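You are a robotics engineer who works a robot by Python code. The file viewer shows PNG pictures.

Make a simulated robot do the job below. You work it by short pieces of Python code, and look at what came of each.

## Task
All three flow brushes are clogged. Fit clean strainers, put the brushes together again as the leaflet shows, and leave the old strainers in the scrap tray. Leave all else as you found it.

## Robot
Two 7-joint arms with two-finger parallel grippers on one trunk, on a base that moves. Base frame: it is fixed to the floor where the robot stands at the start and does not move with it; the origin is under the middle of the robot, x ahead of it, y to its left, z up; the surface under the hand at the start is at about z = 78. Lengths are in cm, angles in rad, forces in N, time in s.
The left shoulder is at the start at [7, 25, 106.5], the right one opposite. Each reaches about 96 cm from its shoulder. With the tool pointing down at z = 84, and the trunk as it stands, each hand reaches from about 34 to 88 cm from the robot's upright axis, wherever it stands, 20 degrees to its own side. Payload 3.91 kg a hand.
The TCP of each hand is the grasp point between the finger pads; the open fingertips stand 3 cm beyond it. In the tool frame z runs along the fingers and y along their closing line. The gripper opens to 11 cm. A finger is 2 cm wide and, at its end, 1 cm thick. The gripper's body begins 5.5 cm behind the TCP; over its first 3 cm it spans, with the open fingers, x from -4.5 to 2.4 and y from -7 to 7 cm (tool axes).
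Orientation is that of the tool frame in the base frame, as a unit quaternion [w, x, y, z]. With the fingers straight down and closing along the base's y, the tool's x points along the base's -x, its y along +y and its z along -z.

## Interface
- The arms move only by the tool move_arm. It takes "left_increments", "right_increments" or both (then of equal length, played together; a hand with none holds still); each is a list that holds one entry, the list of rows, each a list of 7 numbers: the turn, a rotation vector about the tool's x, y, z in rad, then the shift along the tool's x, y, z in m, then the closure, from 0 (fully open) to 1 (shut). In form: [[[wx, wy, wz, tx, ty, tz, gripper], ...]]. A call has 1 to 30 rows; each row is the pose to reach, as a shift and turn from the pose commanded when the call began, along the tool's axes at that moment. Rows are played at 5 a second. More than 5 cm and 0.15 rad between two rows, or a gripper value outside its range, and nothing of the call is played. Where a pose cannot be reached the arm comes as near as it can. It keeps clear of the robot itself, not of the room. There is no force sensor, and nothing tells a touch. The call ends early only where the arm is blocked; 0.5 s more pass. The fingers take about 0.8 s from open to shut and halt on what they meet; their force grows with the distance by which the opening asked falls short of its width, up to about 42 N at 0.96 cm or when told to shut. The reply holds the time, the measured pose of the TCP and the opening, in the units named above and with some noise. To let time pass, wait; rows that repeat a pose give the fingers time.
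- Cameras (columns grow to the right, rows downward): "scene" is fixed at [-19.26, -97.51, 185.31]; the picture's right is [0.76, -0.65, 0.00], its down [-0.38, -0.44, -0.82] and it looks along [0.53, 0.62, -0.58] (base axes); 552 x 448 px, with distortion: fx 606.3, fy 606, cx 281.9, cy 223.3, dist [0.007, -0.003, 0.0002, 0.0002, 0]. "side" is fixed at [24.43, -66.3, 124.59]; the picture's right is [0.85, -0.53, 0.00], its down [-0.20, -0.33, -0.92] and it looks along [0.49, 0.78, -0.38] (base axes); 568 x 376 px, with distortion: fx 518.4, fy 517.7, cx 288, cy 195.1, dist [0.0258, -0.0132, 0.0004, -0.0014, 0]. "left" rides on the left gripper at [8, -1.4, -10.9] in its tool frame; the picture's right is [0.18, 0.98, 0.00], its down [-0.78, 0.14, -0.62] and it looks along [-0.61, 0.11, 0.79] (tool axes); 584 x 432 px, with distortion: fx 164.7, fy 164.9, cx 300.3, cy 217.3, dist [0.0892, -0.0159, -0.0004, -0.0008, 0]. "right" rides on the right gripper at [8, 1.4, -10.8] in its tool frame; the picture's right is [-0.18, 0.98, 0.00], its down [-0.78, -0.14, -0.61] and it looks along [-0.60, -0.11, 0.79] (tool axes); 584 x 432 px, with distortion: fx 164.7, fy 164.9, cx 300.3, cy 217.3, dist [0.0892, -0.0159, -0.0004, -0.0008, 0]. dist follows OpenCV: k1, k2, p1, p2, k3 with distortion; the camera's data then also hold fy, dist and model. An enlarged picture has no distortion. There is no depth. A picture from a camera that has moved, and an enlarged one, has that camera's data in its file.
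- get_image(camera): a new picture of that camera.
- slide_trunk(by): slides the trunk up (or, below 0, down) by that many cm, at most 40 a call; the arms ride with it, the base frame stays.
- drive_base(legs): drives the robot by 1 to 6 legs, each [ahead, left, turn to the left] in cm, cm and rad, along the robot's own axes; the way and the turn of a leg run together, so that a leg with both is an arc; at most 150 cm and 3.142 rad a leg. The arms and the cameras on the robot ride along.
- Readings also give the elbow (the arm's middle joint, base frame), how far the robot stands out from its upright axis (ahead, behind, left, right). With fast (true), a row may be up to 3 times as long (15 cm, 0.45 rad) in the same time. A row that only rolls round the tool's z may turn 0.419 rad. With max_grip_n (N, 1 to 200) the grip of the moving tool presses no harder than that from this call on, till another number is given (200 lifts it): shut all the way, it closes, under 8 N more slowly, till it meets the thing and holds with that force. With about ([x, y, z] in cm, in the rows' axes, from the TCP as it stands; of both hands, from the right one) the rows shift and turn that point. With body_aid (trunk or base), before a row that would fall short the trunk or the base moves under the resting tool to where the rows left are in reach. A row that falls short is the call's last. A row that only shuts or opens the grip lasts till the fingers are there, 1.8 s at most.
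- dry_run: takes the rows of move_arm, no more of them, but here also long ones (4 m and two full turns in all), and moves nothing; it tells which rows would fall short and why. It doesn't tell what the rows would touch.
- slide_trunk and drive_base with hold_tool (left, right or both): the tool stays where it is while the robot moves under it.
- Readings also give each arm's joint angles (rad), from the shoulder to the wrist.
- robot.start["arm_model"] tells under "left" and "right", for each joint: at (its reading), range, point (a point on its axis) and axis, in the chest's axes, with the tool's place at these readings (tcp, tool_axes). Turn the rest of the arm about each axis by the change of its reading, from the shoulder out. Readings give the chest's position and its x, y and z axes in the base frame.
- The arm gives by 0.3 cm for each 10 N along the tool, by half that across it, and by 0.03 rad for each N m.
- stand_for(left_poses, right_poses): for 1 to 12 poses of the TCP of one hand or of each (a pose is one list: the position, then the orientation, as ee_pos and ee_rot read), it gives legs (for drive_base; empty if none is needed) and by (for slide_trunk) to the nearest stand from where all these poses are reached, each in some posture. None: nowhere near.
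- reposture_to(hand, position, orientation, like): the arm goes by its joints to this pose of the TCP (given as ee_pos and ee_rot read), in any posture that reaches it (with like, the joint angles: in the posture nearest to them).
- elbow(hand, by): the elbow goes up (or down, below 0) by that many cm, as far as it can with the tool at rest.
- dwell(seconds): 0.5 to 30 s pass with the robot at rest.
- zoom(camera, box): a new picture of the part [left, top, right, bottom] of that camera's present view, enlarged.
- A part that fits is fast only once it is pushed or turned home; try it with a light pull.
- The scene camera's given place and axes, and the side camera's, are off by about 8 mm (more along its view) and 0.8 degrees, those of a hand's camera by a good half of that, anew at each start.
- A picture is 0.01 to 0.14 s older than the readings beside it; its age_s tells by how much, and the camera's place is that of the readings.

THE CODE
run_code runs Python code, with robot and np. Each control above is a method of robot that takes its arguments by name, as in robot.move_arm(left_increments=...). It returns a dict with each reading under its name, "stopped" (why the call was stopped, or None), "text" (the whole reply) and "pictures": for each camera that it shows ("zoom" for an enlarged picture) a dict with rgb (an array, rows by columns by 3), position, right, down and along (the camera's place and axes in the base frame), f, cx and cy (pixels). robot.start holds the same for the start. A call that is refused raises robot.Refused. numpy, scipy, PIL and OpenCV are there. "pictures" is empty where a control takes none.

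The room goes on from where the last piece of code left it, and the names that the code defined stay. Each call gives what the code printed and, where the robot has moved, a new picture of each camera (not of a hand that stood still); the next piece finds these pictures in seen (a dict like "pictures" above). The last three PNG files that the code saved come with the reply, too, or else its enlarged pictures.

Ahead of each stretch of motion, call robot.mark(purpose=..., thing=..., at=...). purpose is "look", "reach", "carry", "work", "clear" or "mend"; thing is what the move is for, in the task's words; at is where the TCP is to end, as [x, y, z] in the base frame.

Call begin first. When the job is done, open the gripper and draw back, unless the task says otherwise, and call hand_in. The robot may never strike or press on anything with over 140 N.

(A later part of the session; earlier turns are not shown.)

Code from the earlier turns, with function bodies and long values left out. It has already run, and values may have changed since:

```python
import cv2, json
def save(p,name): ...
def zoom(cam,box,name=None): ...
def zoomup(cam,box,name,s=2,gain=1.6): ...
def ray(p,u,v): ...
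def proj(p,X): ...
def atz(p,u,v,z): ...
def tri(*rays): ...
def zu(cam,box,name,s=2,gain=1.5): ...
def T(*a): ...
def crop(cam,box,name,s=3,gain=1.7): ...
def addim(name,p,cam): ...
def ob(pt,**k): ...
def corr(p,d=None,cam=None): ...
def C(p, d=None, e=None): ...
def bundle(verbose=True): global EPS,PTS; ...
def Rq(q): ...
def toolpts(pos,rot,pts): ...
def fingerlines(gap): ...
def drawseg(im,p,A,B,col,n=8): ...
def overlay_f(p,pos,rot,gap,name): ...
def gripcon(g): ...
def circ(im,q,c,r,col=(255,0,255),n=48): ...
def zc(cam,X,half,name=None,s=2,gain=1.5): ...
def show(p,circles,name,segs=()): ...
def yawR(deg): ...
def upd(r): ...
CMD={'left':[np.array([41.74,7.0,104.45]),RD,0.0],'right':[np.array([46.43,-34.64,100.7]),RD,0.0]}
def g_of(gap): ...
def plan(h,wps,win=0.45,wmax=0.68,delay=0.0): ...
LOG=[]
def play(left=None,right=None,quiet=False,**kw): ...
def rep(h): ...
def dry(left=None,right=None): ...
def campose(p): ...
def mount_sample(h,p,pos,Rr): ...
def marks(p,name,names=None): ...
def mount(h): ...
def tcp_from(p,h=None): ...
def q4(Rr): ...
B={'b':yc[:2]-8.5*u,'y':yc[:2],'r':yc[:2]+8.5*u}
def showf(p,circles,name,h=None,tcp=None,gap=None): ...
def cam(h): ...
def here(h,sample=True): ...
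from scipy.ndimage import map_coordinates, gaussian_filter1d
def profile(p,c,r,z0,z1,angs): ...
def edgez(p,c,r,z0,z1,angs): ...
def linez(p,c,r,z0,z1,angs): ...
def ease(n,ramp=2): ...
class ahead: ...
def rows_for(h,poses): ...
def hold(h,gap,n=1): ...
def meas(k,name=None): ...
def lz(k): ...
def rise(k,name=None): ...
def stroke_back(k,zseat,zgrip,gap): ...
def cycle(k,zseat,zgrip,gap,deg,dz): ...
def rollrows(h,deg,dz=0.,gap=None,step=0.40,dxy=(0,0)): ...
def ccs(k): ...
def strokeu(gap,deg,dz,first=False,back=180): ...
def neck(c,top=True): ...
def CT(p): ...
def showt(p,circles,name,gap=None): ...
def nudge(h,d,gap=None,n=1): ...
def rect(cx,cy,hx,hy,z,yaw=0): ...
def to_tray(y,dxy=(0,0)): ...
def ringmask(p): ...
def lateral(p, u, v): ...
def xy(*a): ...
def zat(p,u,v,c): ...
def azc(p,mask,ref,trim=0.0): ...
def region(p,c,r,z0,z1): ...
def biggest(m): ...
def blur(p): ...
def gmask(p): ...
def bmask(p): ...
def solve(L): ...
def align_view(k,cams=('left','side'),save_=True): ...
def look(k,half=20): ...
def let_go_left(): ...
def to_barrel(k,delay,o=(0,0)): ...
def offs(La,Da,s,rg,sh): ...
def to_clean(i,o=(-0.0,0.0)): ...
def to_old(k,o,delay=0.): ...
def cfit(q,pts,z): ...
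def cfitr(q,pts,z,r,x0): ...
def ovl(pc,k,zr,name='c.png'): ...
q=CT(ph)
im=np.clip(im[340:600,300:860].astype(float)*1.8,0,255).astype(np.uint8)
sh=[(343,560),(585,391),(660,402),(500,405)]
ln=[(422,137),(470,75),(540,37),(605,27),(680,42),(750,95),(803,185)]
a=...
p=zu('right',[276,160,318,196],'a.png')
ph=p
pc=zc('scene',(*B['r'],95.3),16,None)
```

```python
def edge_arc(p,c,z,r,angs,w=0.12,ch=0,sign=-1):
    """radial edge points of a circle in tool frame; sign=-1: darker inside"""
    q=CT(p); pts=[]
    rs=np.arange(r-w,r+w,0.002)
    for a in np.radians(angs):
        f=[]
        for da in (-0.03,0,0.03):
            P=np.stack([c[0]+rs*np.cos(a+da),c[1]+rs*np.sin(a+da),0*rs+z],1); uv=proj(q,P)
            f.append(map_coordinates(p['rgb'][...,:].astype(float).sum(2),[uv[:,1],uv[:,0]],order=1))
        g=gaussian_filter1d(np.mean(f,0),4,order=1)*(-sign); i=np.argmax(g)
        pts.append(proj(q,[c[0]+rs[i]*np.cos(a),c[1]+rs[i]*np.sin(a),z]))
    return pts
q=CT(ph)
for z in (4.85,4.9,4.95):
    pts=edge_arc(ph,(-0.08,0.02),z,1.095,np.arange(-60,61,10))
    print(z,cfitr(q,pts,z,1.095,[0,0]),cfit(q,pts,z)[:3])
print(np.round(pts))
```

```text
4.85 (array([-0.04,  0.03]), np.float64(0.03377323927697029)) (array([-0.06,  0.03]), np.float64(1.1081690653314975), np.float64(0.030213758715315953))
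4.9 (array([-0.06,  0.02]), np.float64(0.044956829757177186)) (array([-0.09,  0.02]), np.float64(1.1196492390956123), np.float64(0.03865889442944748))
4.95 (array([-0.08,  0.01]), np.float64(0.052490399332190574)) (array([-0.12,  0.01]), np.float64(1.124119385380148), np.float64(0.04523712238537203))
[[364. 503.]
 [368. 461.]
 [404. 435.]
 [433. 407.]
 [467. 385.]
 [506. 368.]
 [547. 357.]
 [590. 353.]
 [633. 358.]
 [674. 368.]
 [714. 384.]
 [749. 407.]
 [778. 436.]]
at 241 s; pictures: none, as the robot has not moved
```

```python
robot.mark(purpose='carry',thing='red collar onto the red barrel',at=[46.53,15.16,97.8])
play(right=nudge('right',(0.02,0.0,-0.45),None,3))
here('right')
p=zu('right',[276,160,318,196],'a.png'); p['cam']='right'; ph=p
pc=zc('scene',(*B['r'],95.3),16,None)
ovl(pc,'r',93.85); rise('r')
```

```text
right pos [46.4  15.22 97.81] minus cmd [-0.13  0.06  0.01] rot err deg [-0.    0.32 -0.16] gap 2.36 q [ 1.74 -0.03 -1.47  1.58 -1.4   1.66  0.06] elbow [ 46.41 -22.18 113.54]
right cam tcp [46.61 15.12 97.96] minus cmd [ 0.08 -0.04  0.16] rot err [-0.11  0.24 -0.09] gap 2.36
r edge 96.805 line 88.77 rise 1.185
at 242 s; pictures: scene, right, side, a.png, c.png
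```

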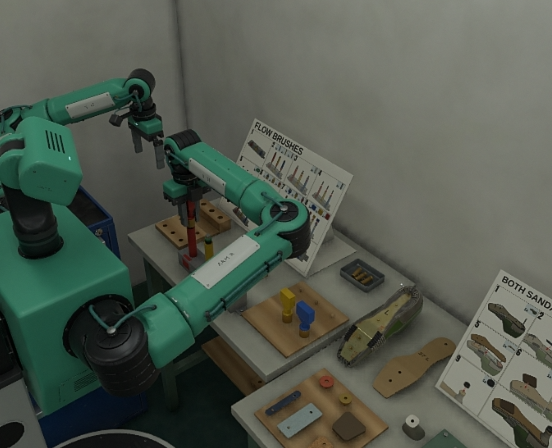

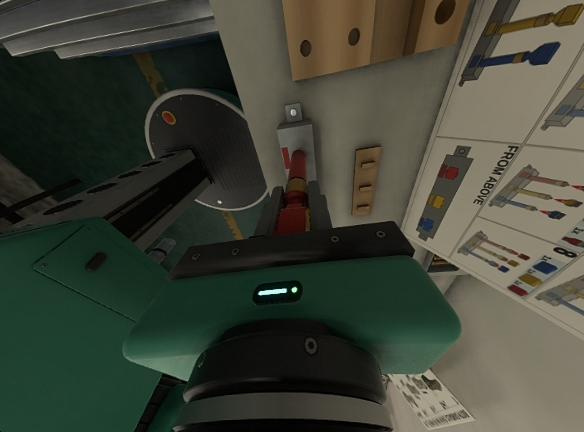

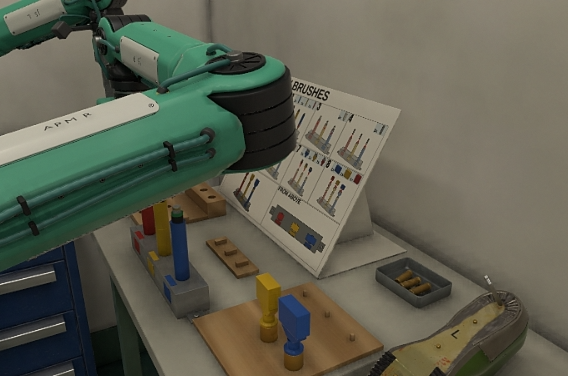

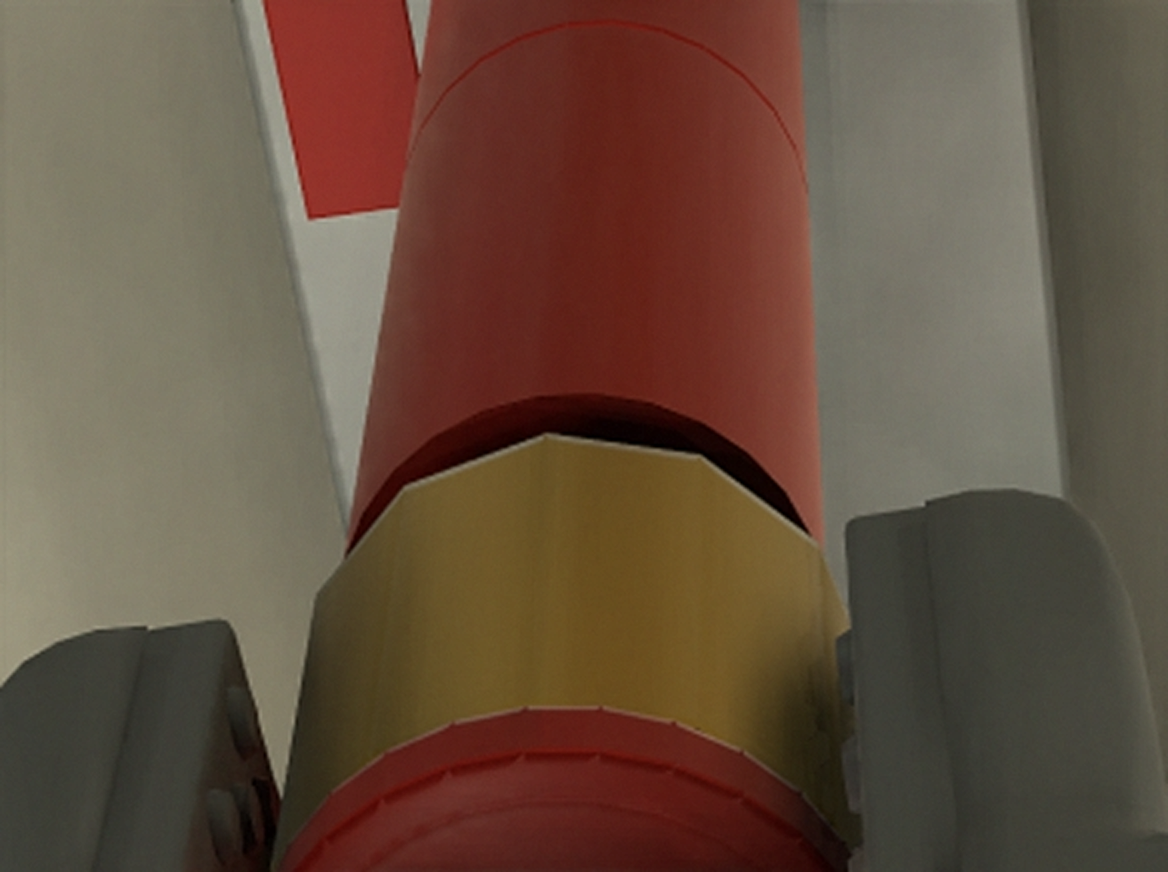

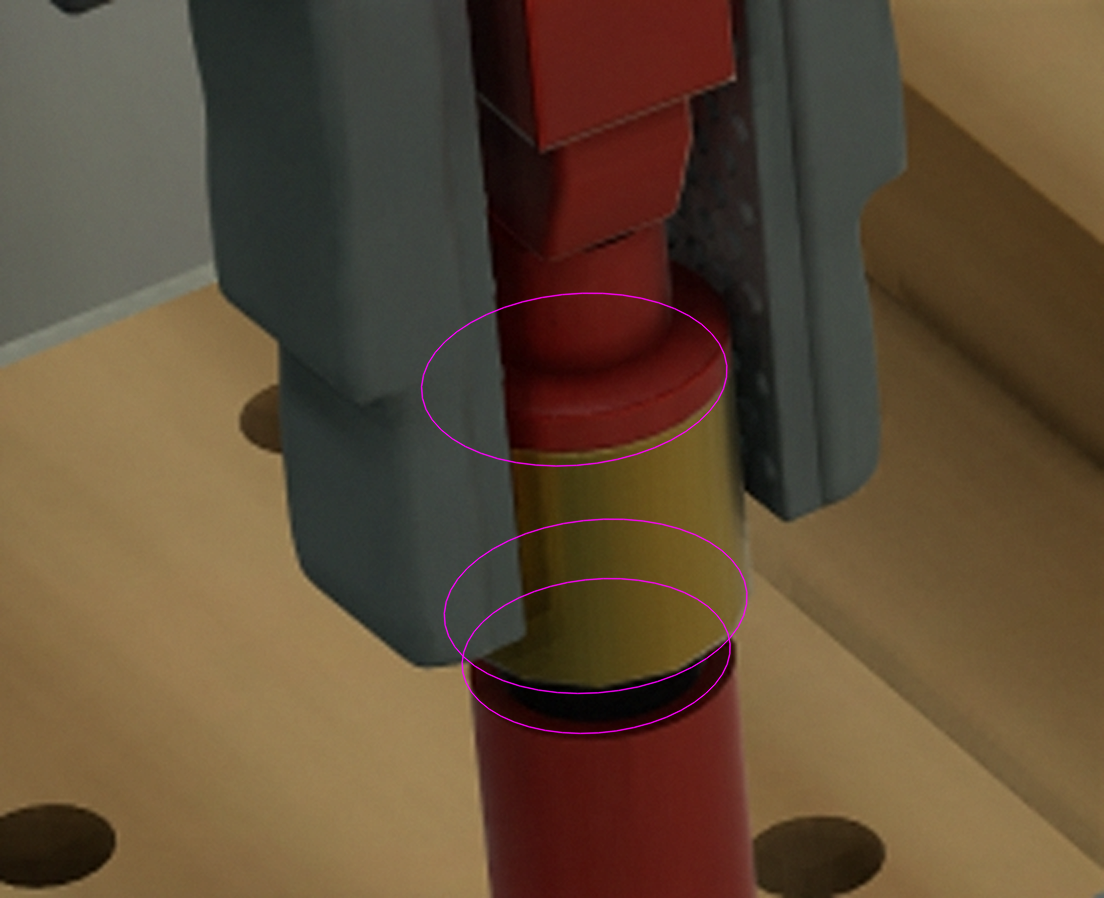

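```python
robot.mark(purpose='work',thing='screw the red collar on',at=[46.53,15.2,97.5])
with ahead('right') as a:
    a.add(nudge('right',(0,0.02,-0.22),None,1)); a.add(rollrows('right',-165,dz=-0.08,dxy=(0,0.04)))
play(right=a.rows)
here('right')
p=zu('right',[276,160,318,196],'a.png'); p['cam']='right'; ph=p
pc=zc('scene',(*B['r'],95.3),16,None)
ovl(pc,'r',93.78); print(lz('r')[0])
```

```text
right pos [46.47 15.42 97.55] minus cmd [-0.06  0.2   0.05] rot err deg [ 0.07  0.09 -0.14] gap 2.36 q [ 1.92 -0.03 -1.66  1.58 -1.23  1.47  2.89] elbow [ 44.76 -21.78 119.82]
right cam tcp [46.58 15.22 97.56] minus cmd [0.05 0.   0.06] rot err [ 0.15  0.15 -0.11] gap 2.36
88.80499999999954
at 244 s; pictures: scene, right, side, a.png, c.png
```

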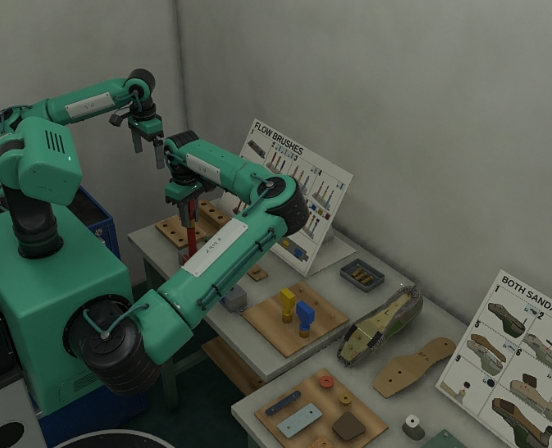

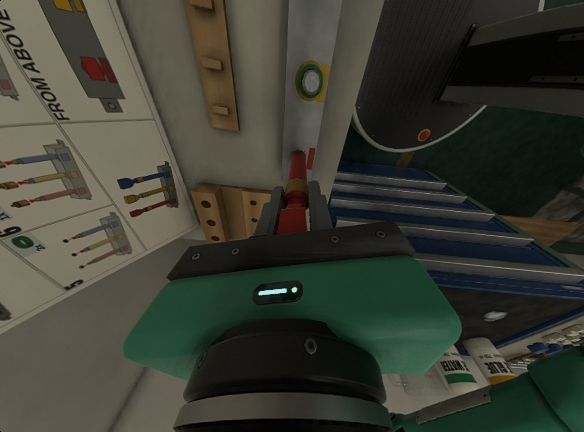

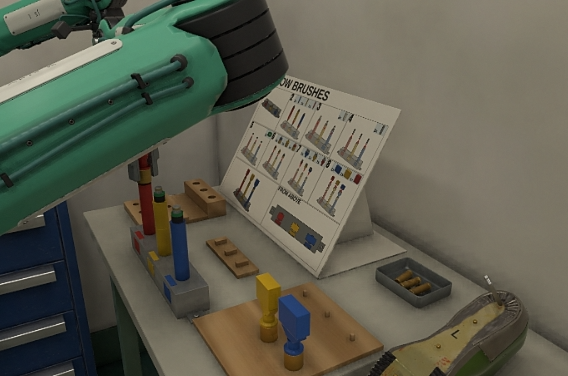

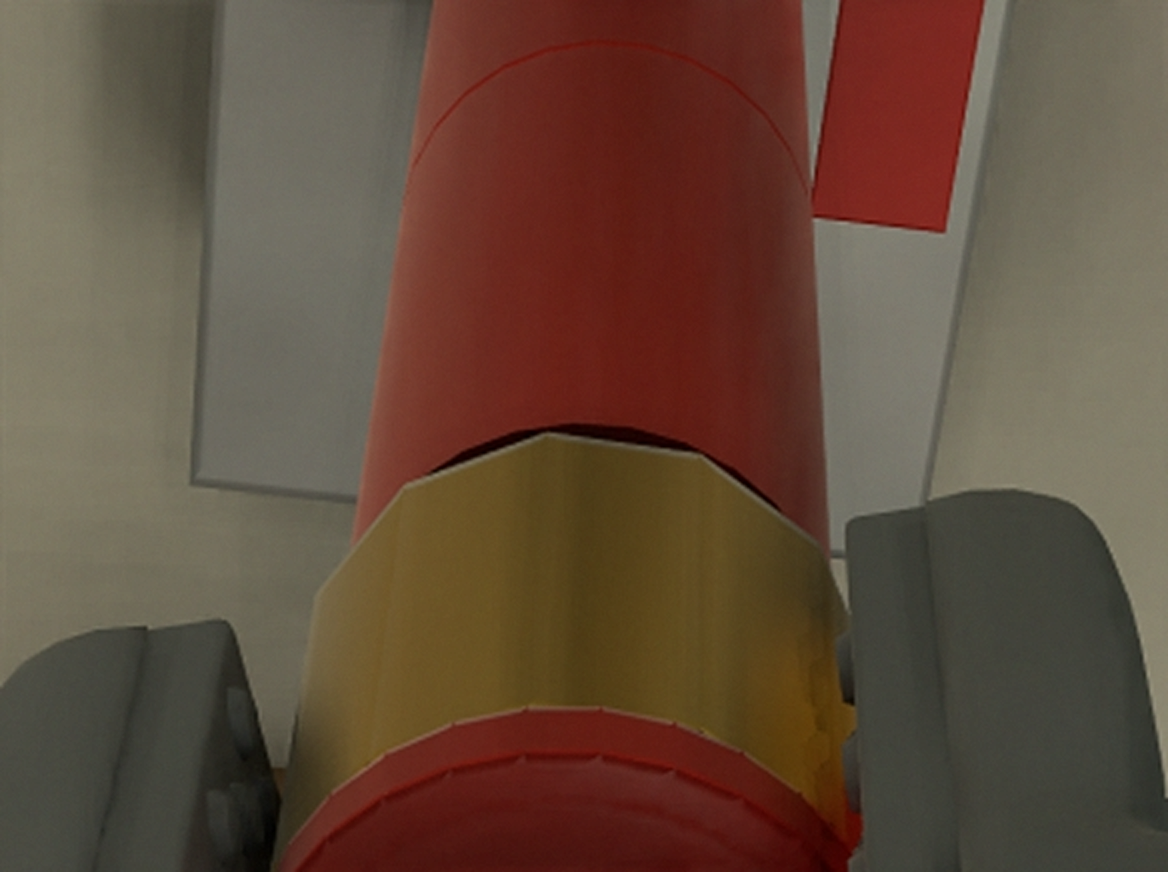

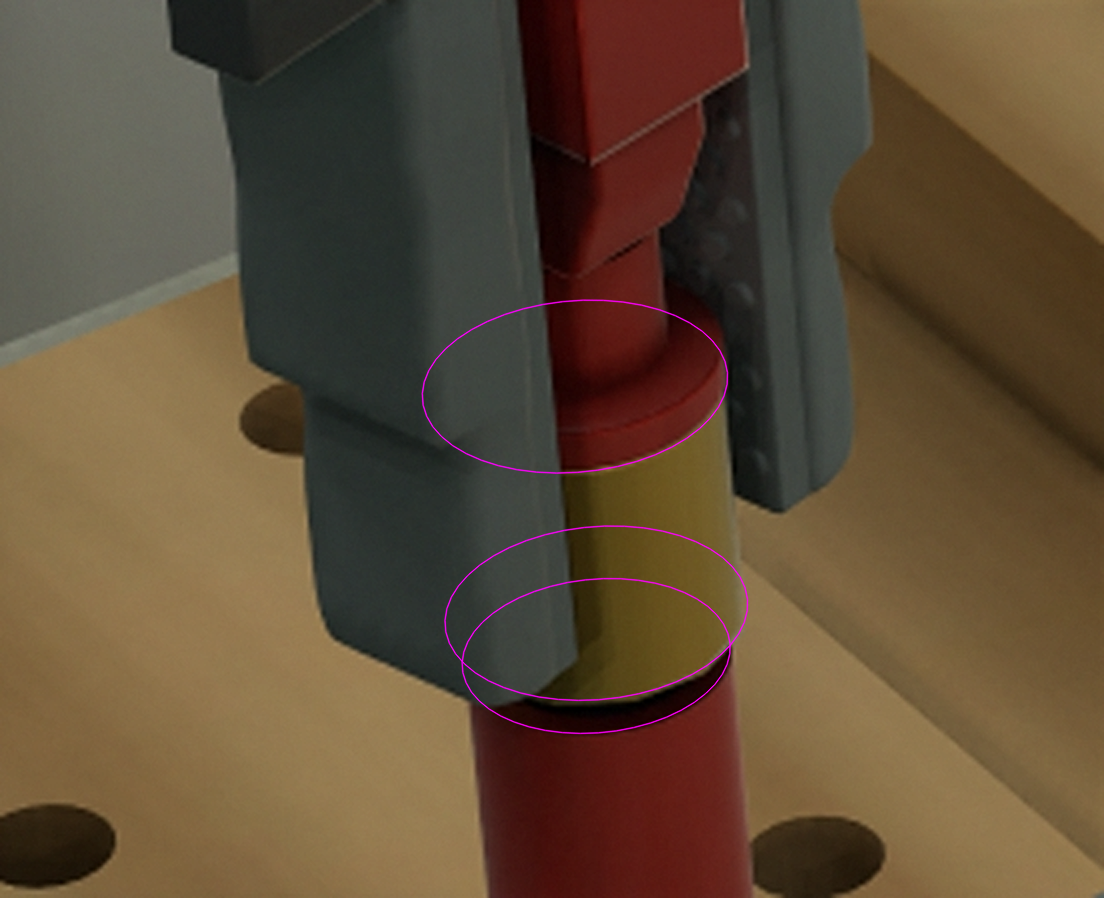

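```python
with ahead('right') as a:
    a.add(hold('right',4.4)); a.add(rollrows('right',180))
play(right=a.rows)
rise('r','b.png')
p=zu('right',[276,160,318,196],'a.png'); p['cam']='right'; ph=p
pc=zc('scene',(*B['r'],95.3),16,None)
ovl(pc,'r',93.78)
```

```text
right pos [46.46 15.36 97.54] minus cmd [-0.07  0.14  0.04] rot err deg [-0.   -0.    0.27] gap 4.36 q [ 1.73 -0.03 -1.46  1.59 -1.42  1.67 -0.2 ] elbow [ 46.3  -21.89 112.92]
r edge 96.72 line 88.78 rise 1.09
at 247 s; pictures: scene, right, side, b.png, a.png, c.png
```

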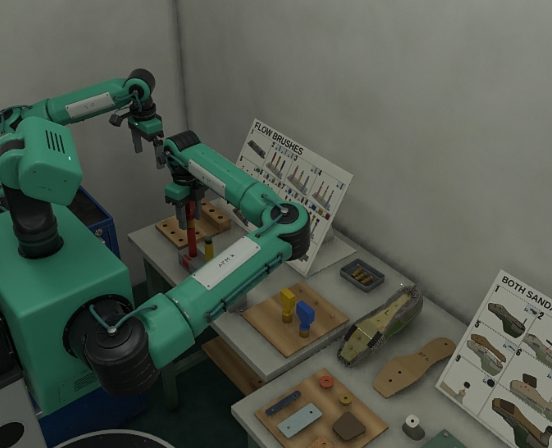

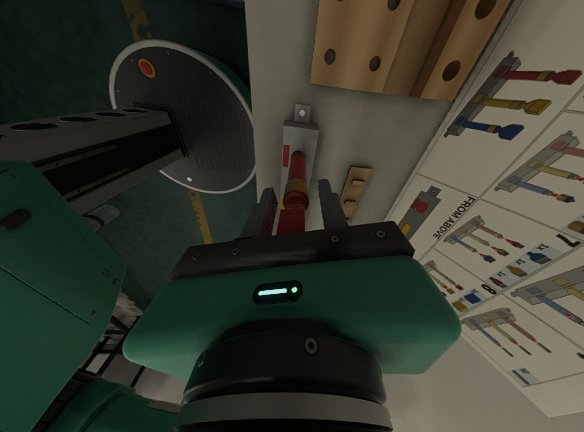

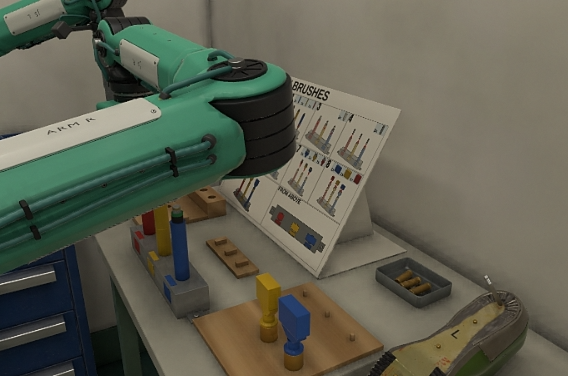

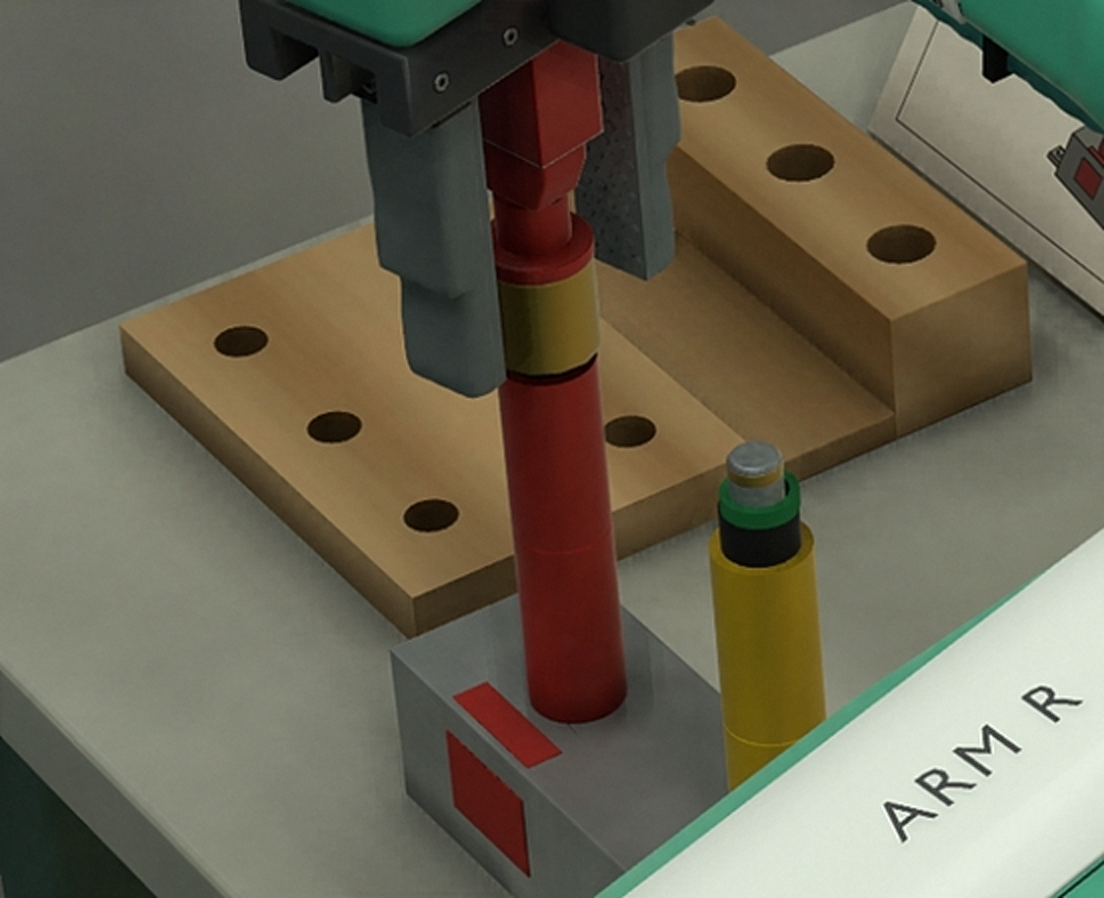

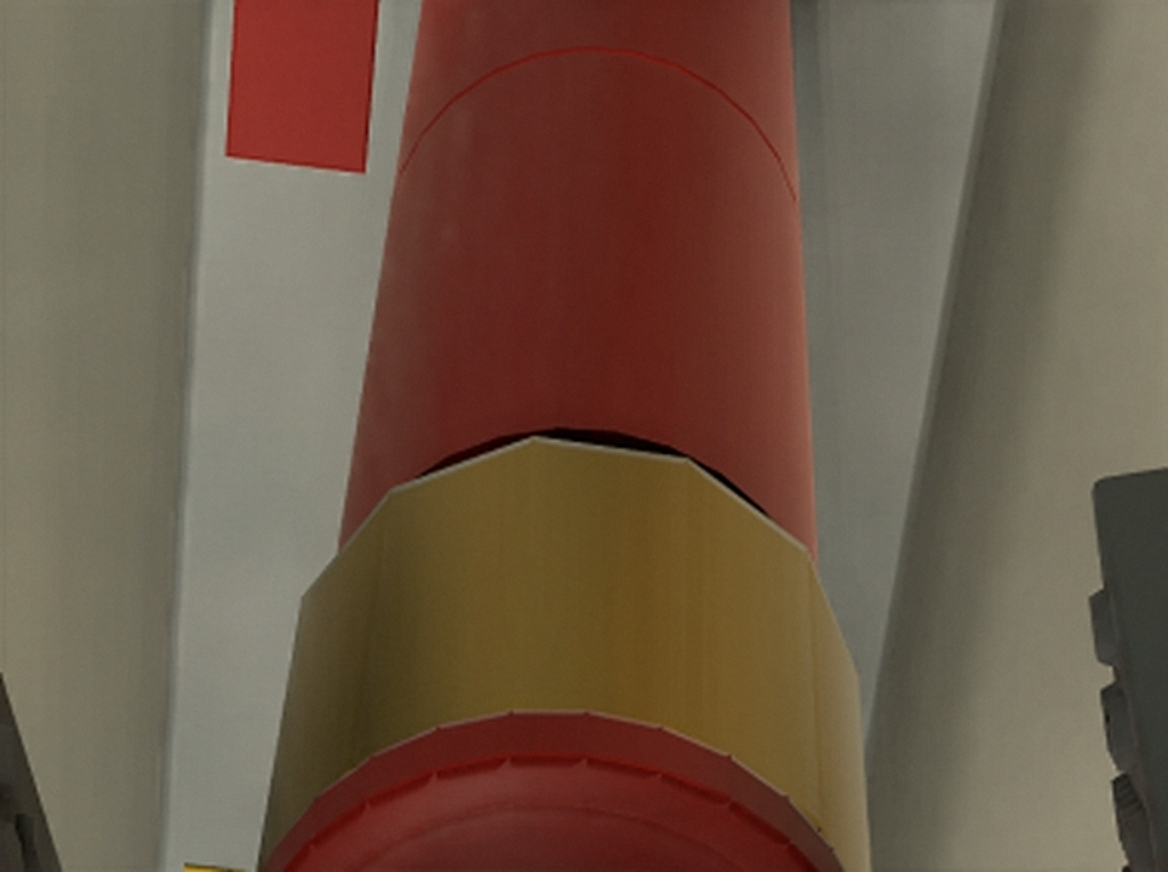

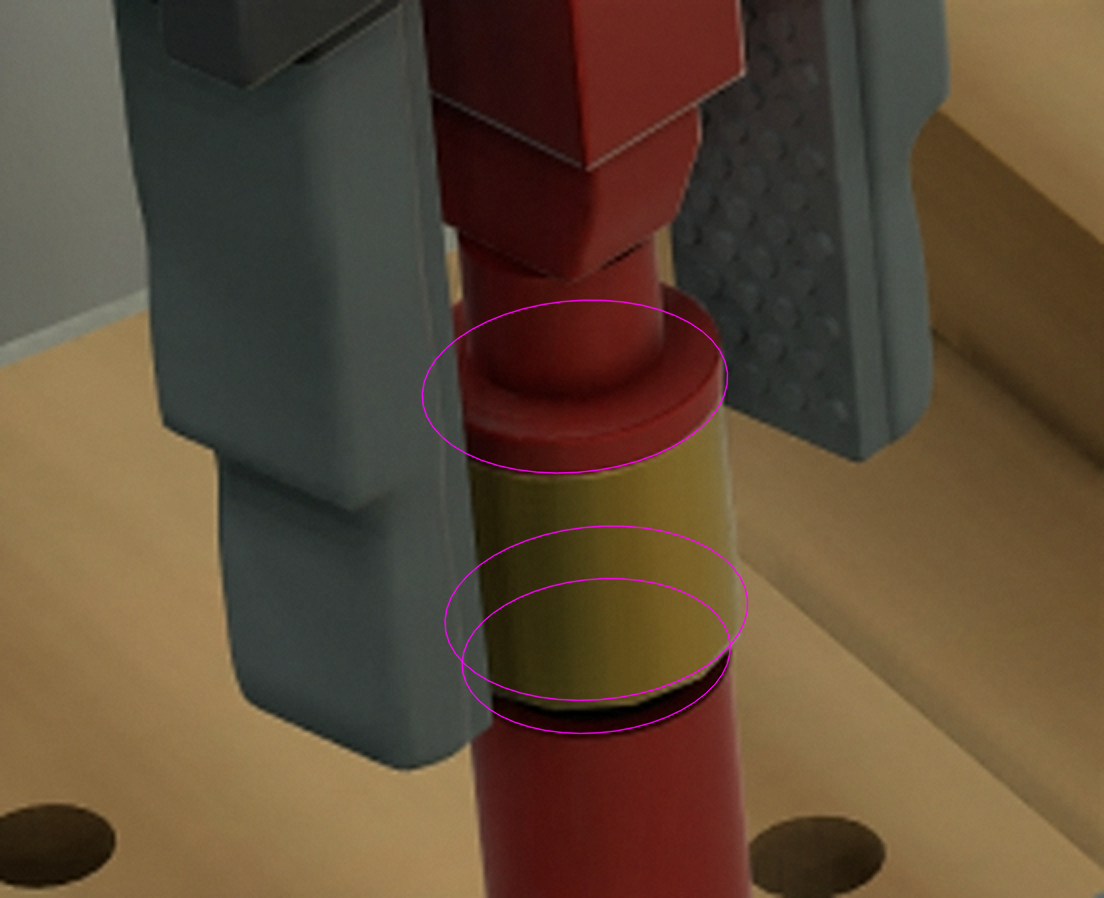

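```python
def rise2(k,name=None,angs=np.arange(-4,24,2)):
    p=zc('scene',(*B[k],92.5),34,name)
    zs,f=profile(p,B[k],1.22,95.3,96.3,angs); g=np.linalg.norm(gaussian_filter1d(f,5,order=1,axis=0),axis=1); e=zs[np.argmax(g)]
    l=linez(p,B[k],1.1,88.3,89.8,np.arange(-30,30,2))
    print(k,'edge',round(e,3),'line',round(l,3),'rise',round(e-l-6.85,3)); return e,l
rise2('r')
robot.mark(purpose='work',thing='screw the red collar on',at=[46.53,15.22,97.25])
strokeu(4.4,-180,-0.08,first=True,back=-180); rise2('r')
strokeu(4.4,-180,-0.08,back=-180); rise2('r','b.png')
```

```text
r edge 96.015 line 88.755 rise 0.41
stroke -180 pos [46.39 15.38 97.5 ] gap 2.38 j7 2.894 rot err [-0.02  0.16  0.11]
r edge 95.965 line 88.775 rise 0.34
stroke -180 pos [46.46 15.5  97.36] gap 2.38 j7 2.897 rot err [-0.34  0.12 -0.14]
r edge 95.965 line 88.815 rise 0.3
at 256 s; pictures: scene, right, side, b.png
```

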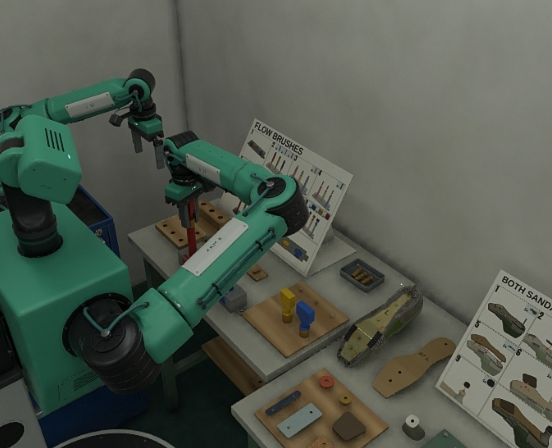

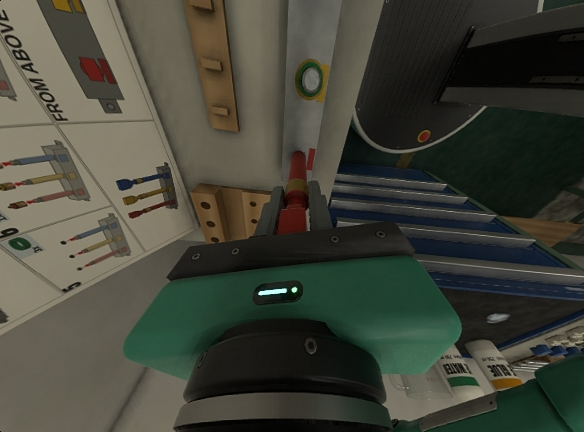

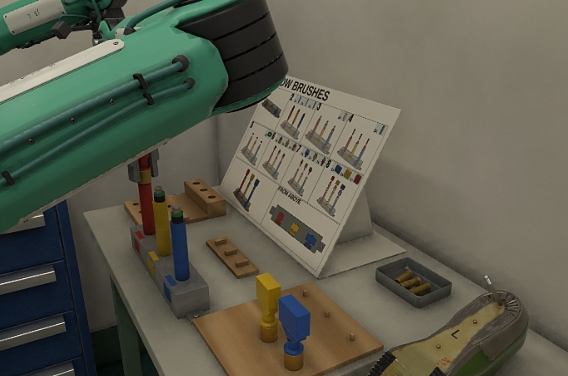

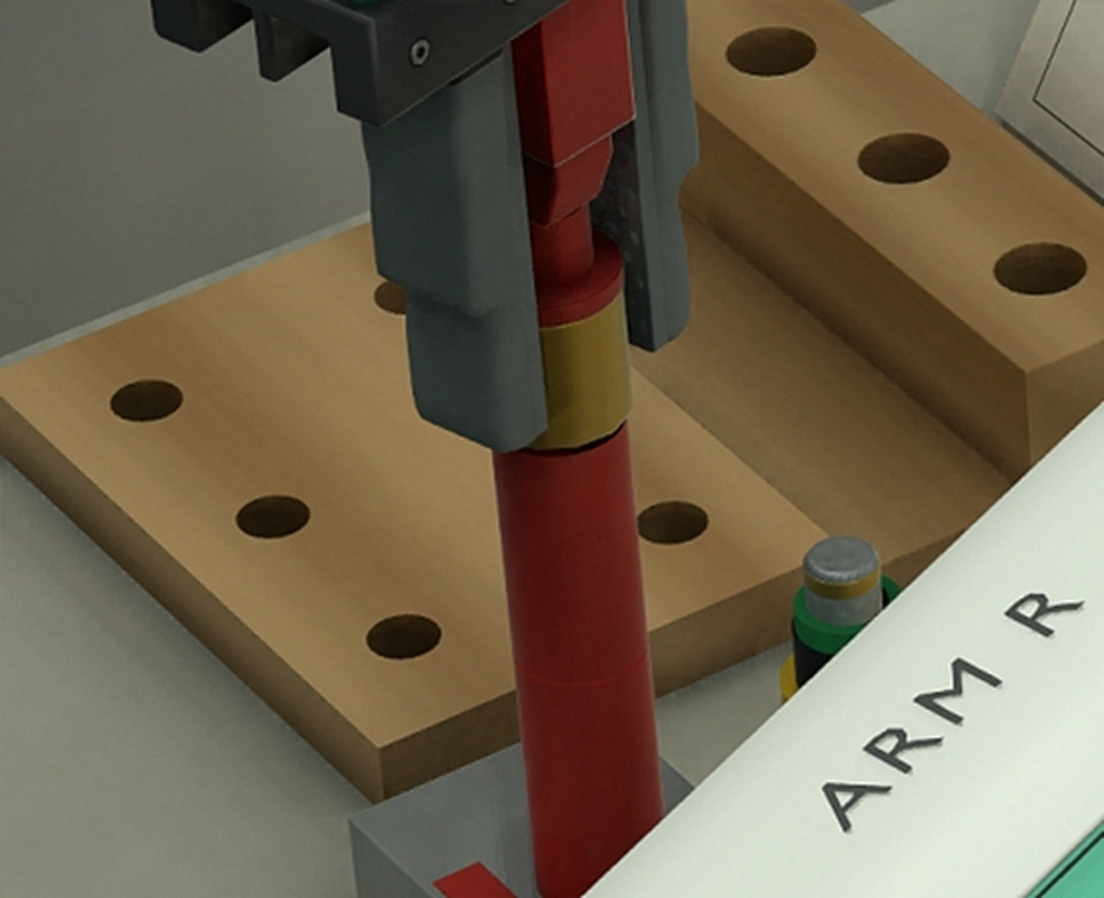

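```python
strokeu(4.4,-180,-0.08,back=-180); rise2('r')
strokeu(4.4,-180,-0.07,back=-180); rise2('r','b.png')
p=zu('right',[276,160,318,196],'a.png'); p['cam']='right'; ph=p
print(CMD['right'][0]); print([l for l in LOG[-1].split('\n') if 'allow' in l])
```

```text
stroke -180 pos [46.43 15.37 97.31] gap 2.38 j7 2.902 rot err [ 0.07  0.09 -0.05]
r edge 95.84 line 88.815 rise 0.175
stroke -180 pos [46.47 15.32 97.29] gap 2.37 j7 2.901 rot err [-0.   -0.    0.11]
r edge 95.73 line 88.77 rise 0.11
[46.53 15.22 97.19]
["right joints allow a turn about the tool's z of: [0.524, -5.934]"]
at 268 s; pictures: scene, side, b.png, a.png
```

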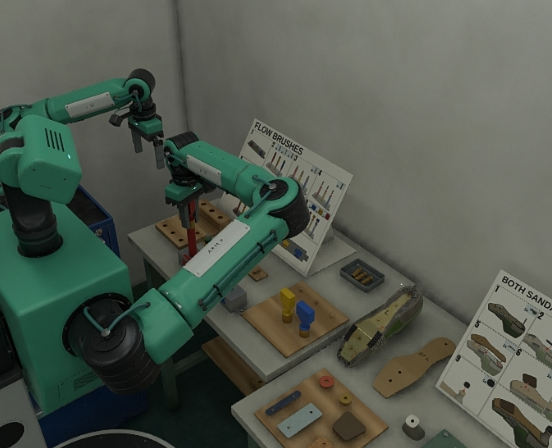

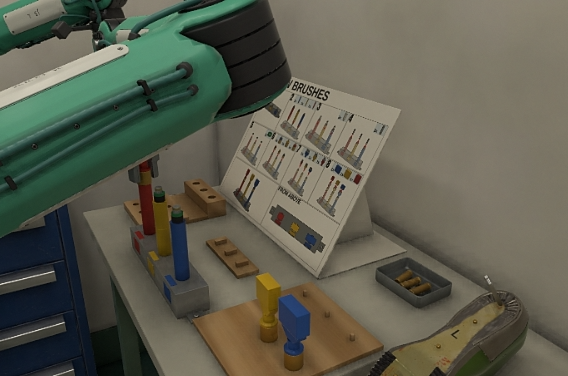

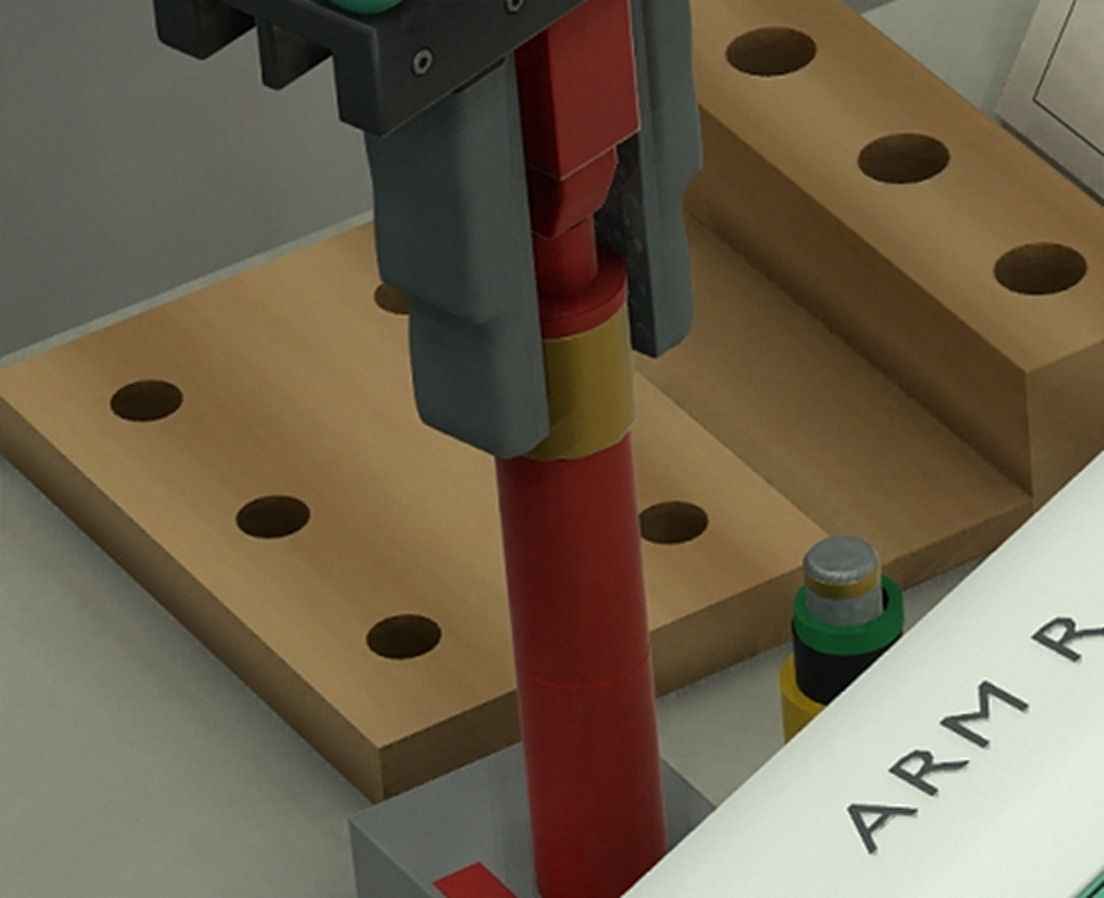

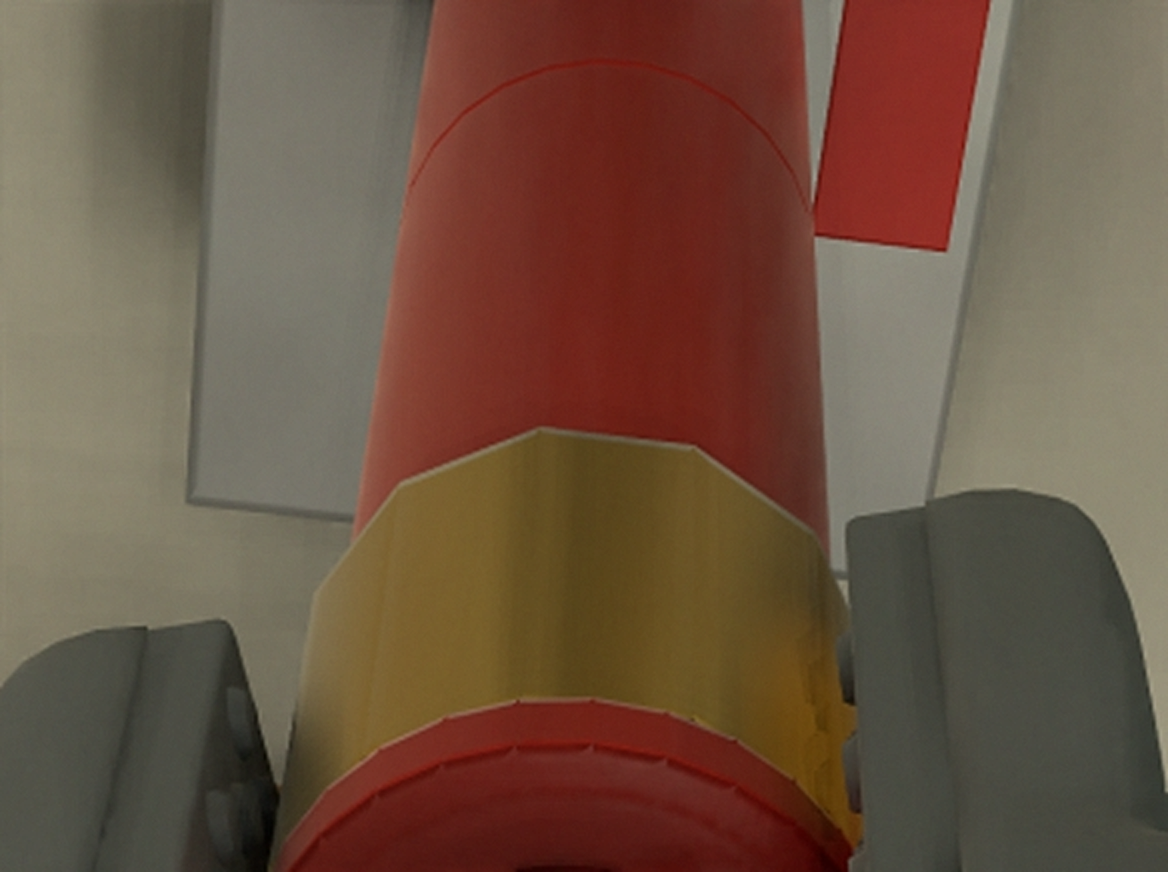

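```python
strokeu(4.4,-197,-0.06,back=-180); rise2('r','b.png')
p=zu('right',[276,160,318,196],'a.png'); p['cam']='right'; ph=p
here('right')
print(CMD['right'][0]); print([l for l in LOG[-1].split('\n') if 'allow' in l])
```

```text
stroke -197 pos [46.34 15.61 97.25] gap 2.37 j7 3.004 rot err [-0.   -0.    0.54]
r edge 95.69 line 89.695 rise -0.855
right cam tcp [46.4  15.43 97.25] minus cmd [-0.13  0.21  0.12] rot err [0.18 0.17 0.45] gap 2.37
[46.53 15.22 97.13]
["right joints allow a turn about the tool's z of: [0.175, -6.109]"]
at 274 s; pictures: scene, right, side, b.png, a.png
```

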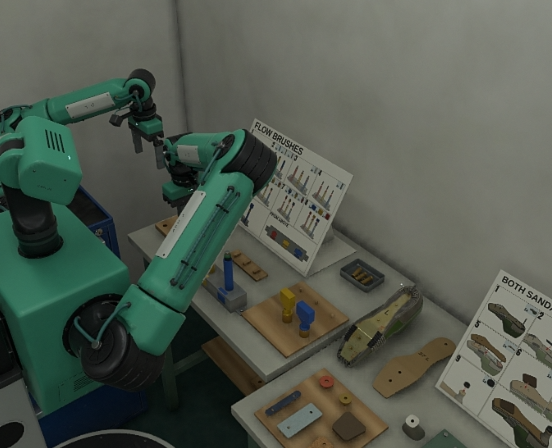

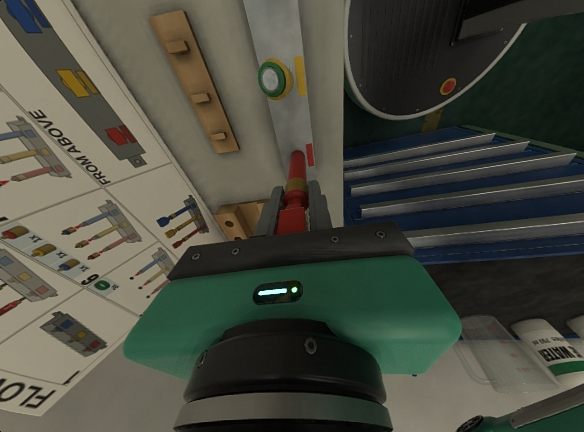

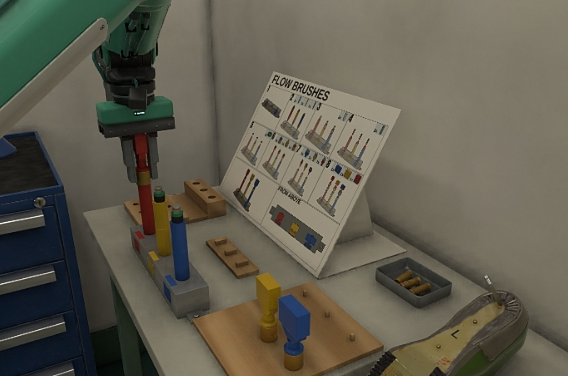

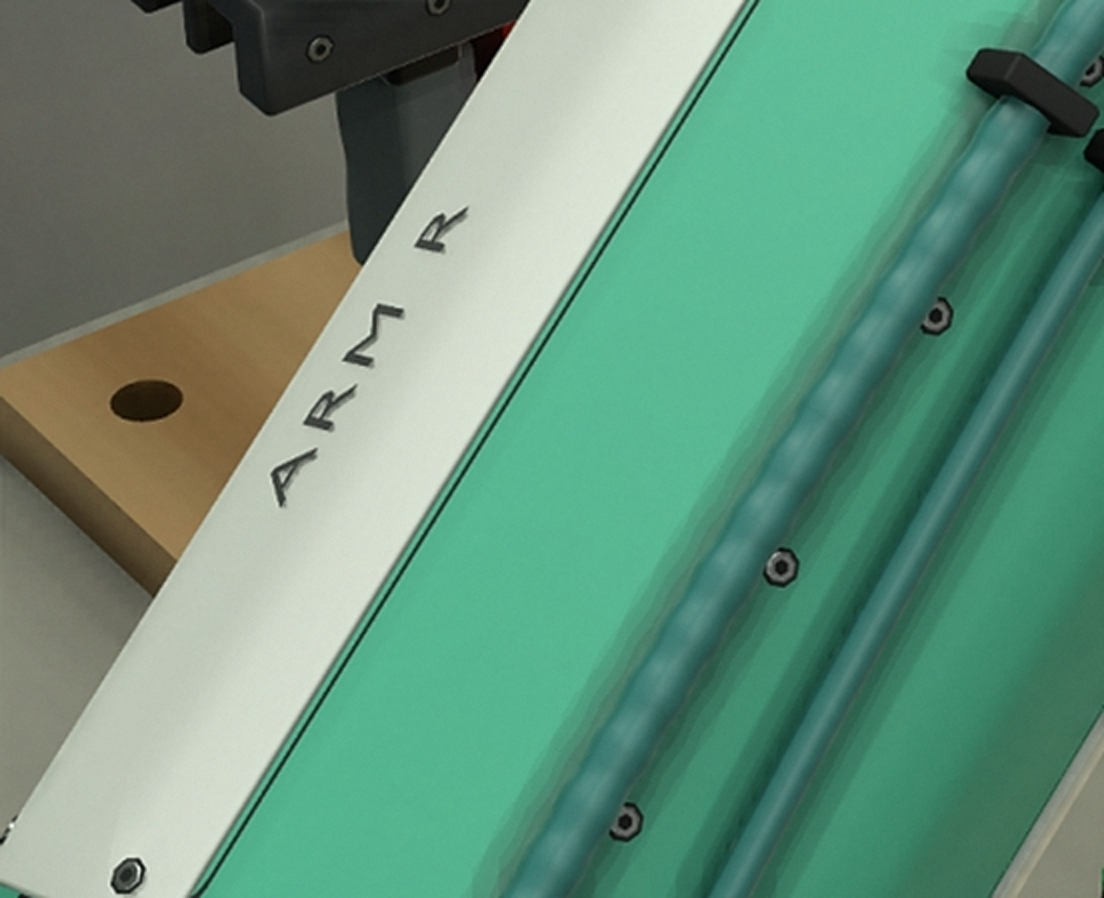

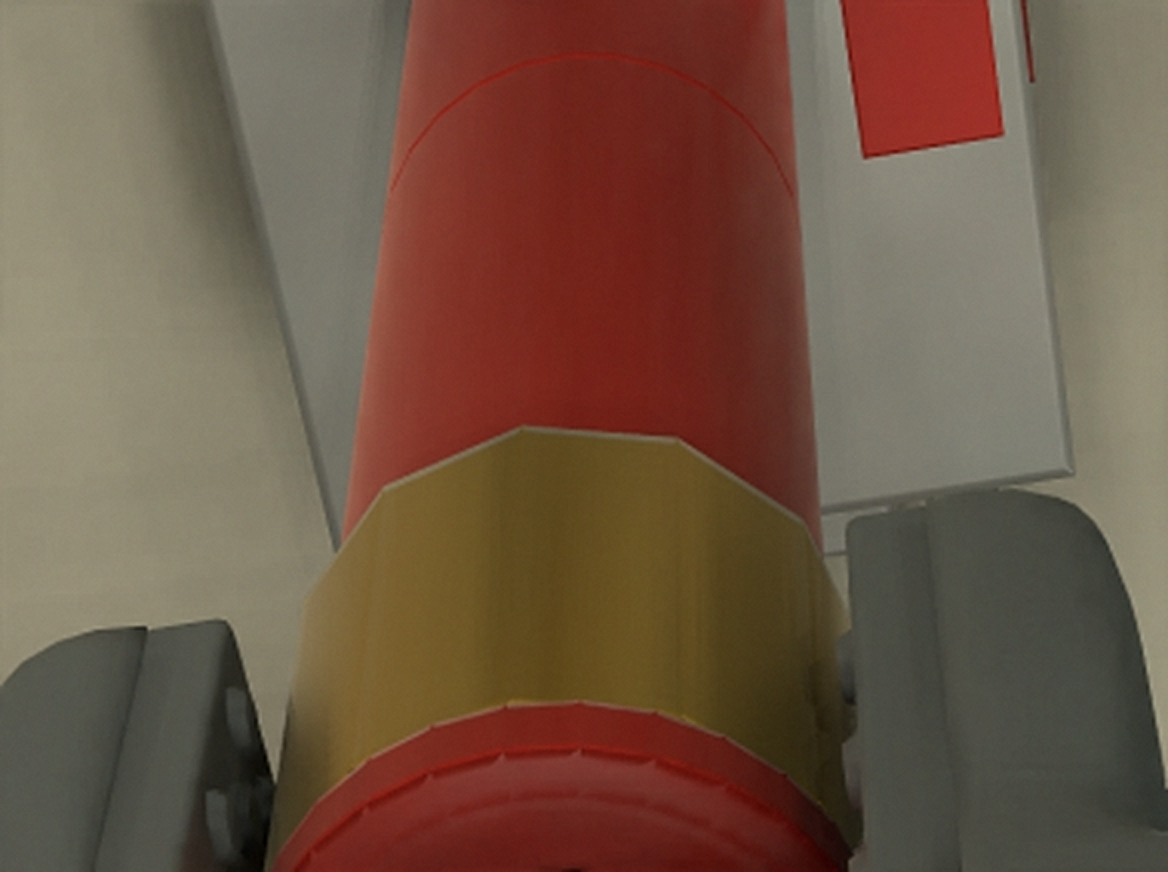

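```python
def collar_ang(p,pts,z=3.85):
    c,r,e,P=cfit(CT(p),pts,z); a=np.degrees(np.arctan2(*(P-c).T[::-1])); 
    return c,r,a,np.mean((a+15)%30-15)
print('first',collar_ang(ph,[(316,597),(405,487),(547,433),(703,456),(819,545)]))
print('885  ',collar_ang(ph,[(313,596),(399,485),(541,428),(696,447),(815,534)]))
print('now  ',collar_ang(ph,[(305,605),(383,489),(523,426),(679,438),(804,521)]))
ps=zc('side',(*B['r'],94.5),40,'b.png')
def rise_side(k,name=None):
    p=zc('side',(*B[k],93.5),40,name)
    zs,f=profile(p,B[k],1.22,95.3,96.3,np.arange(-30,-4,2)); g=np.linalg.norm(gaussian_filter1d(f,5,order=1,axis=0),axis=1); e=zs[np.argmax(g)]
    zs,f=profile(p,B[k],1.22,92.9,93.9,np.arange(-30,-4,2)); g=np.linalg.norm(gaussian_filter1d(f,5,order=1,axis=0),axis=1); e2=zs[np.argmax(g)]
    print(k,'edge',e,'rim',e2)
rise_side('r')
p=zu('right',[266,190,326,240],'a.png')
```

```text
first (array([-0.09,  0.  ]), np.float64(1.2392812649017857), array([-57.37, -27.  ,   3.38,  34.18,  64.07]), np.float64(3.4502010795954434))
885   (array([-0.07,  0.01]), np.float64(1.2430728074546225), array([-58.33, -28.25,   2.31,  32.65,  62.55]), np.float64(2.182631743727793))
now   (array([-0.04, -0.01]), np.float64(1.2413305826475054), array([-61.43, -31.26,  -0.44,  30.  ,  60.28]), np.float64(-0.5691041411163085))
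r edge 95.74999999999959 rim 93.39999999999955
at 274 s; pictures: b.png, a.png
```

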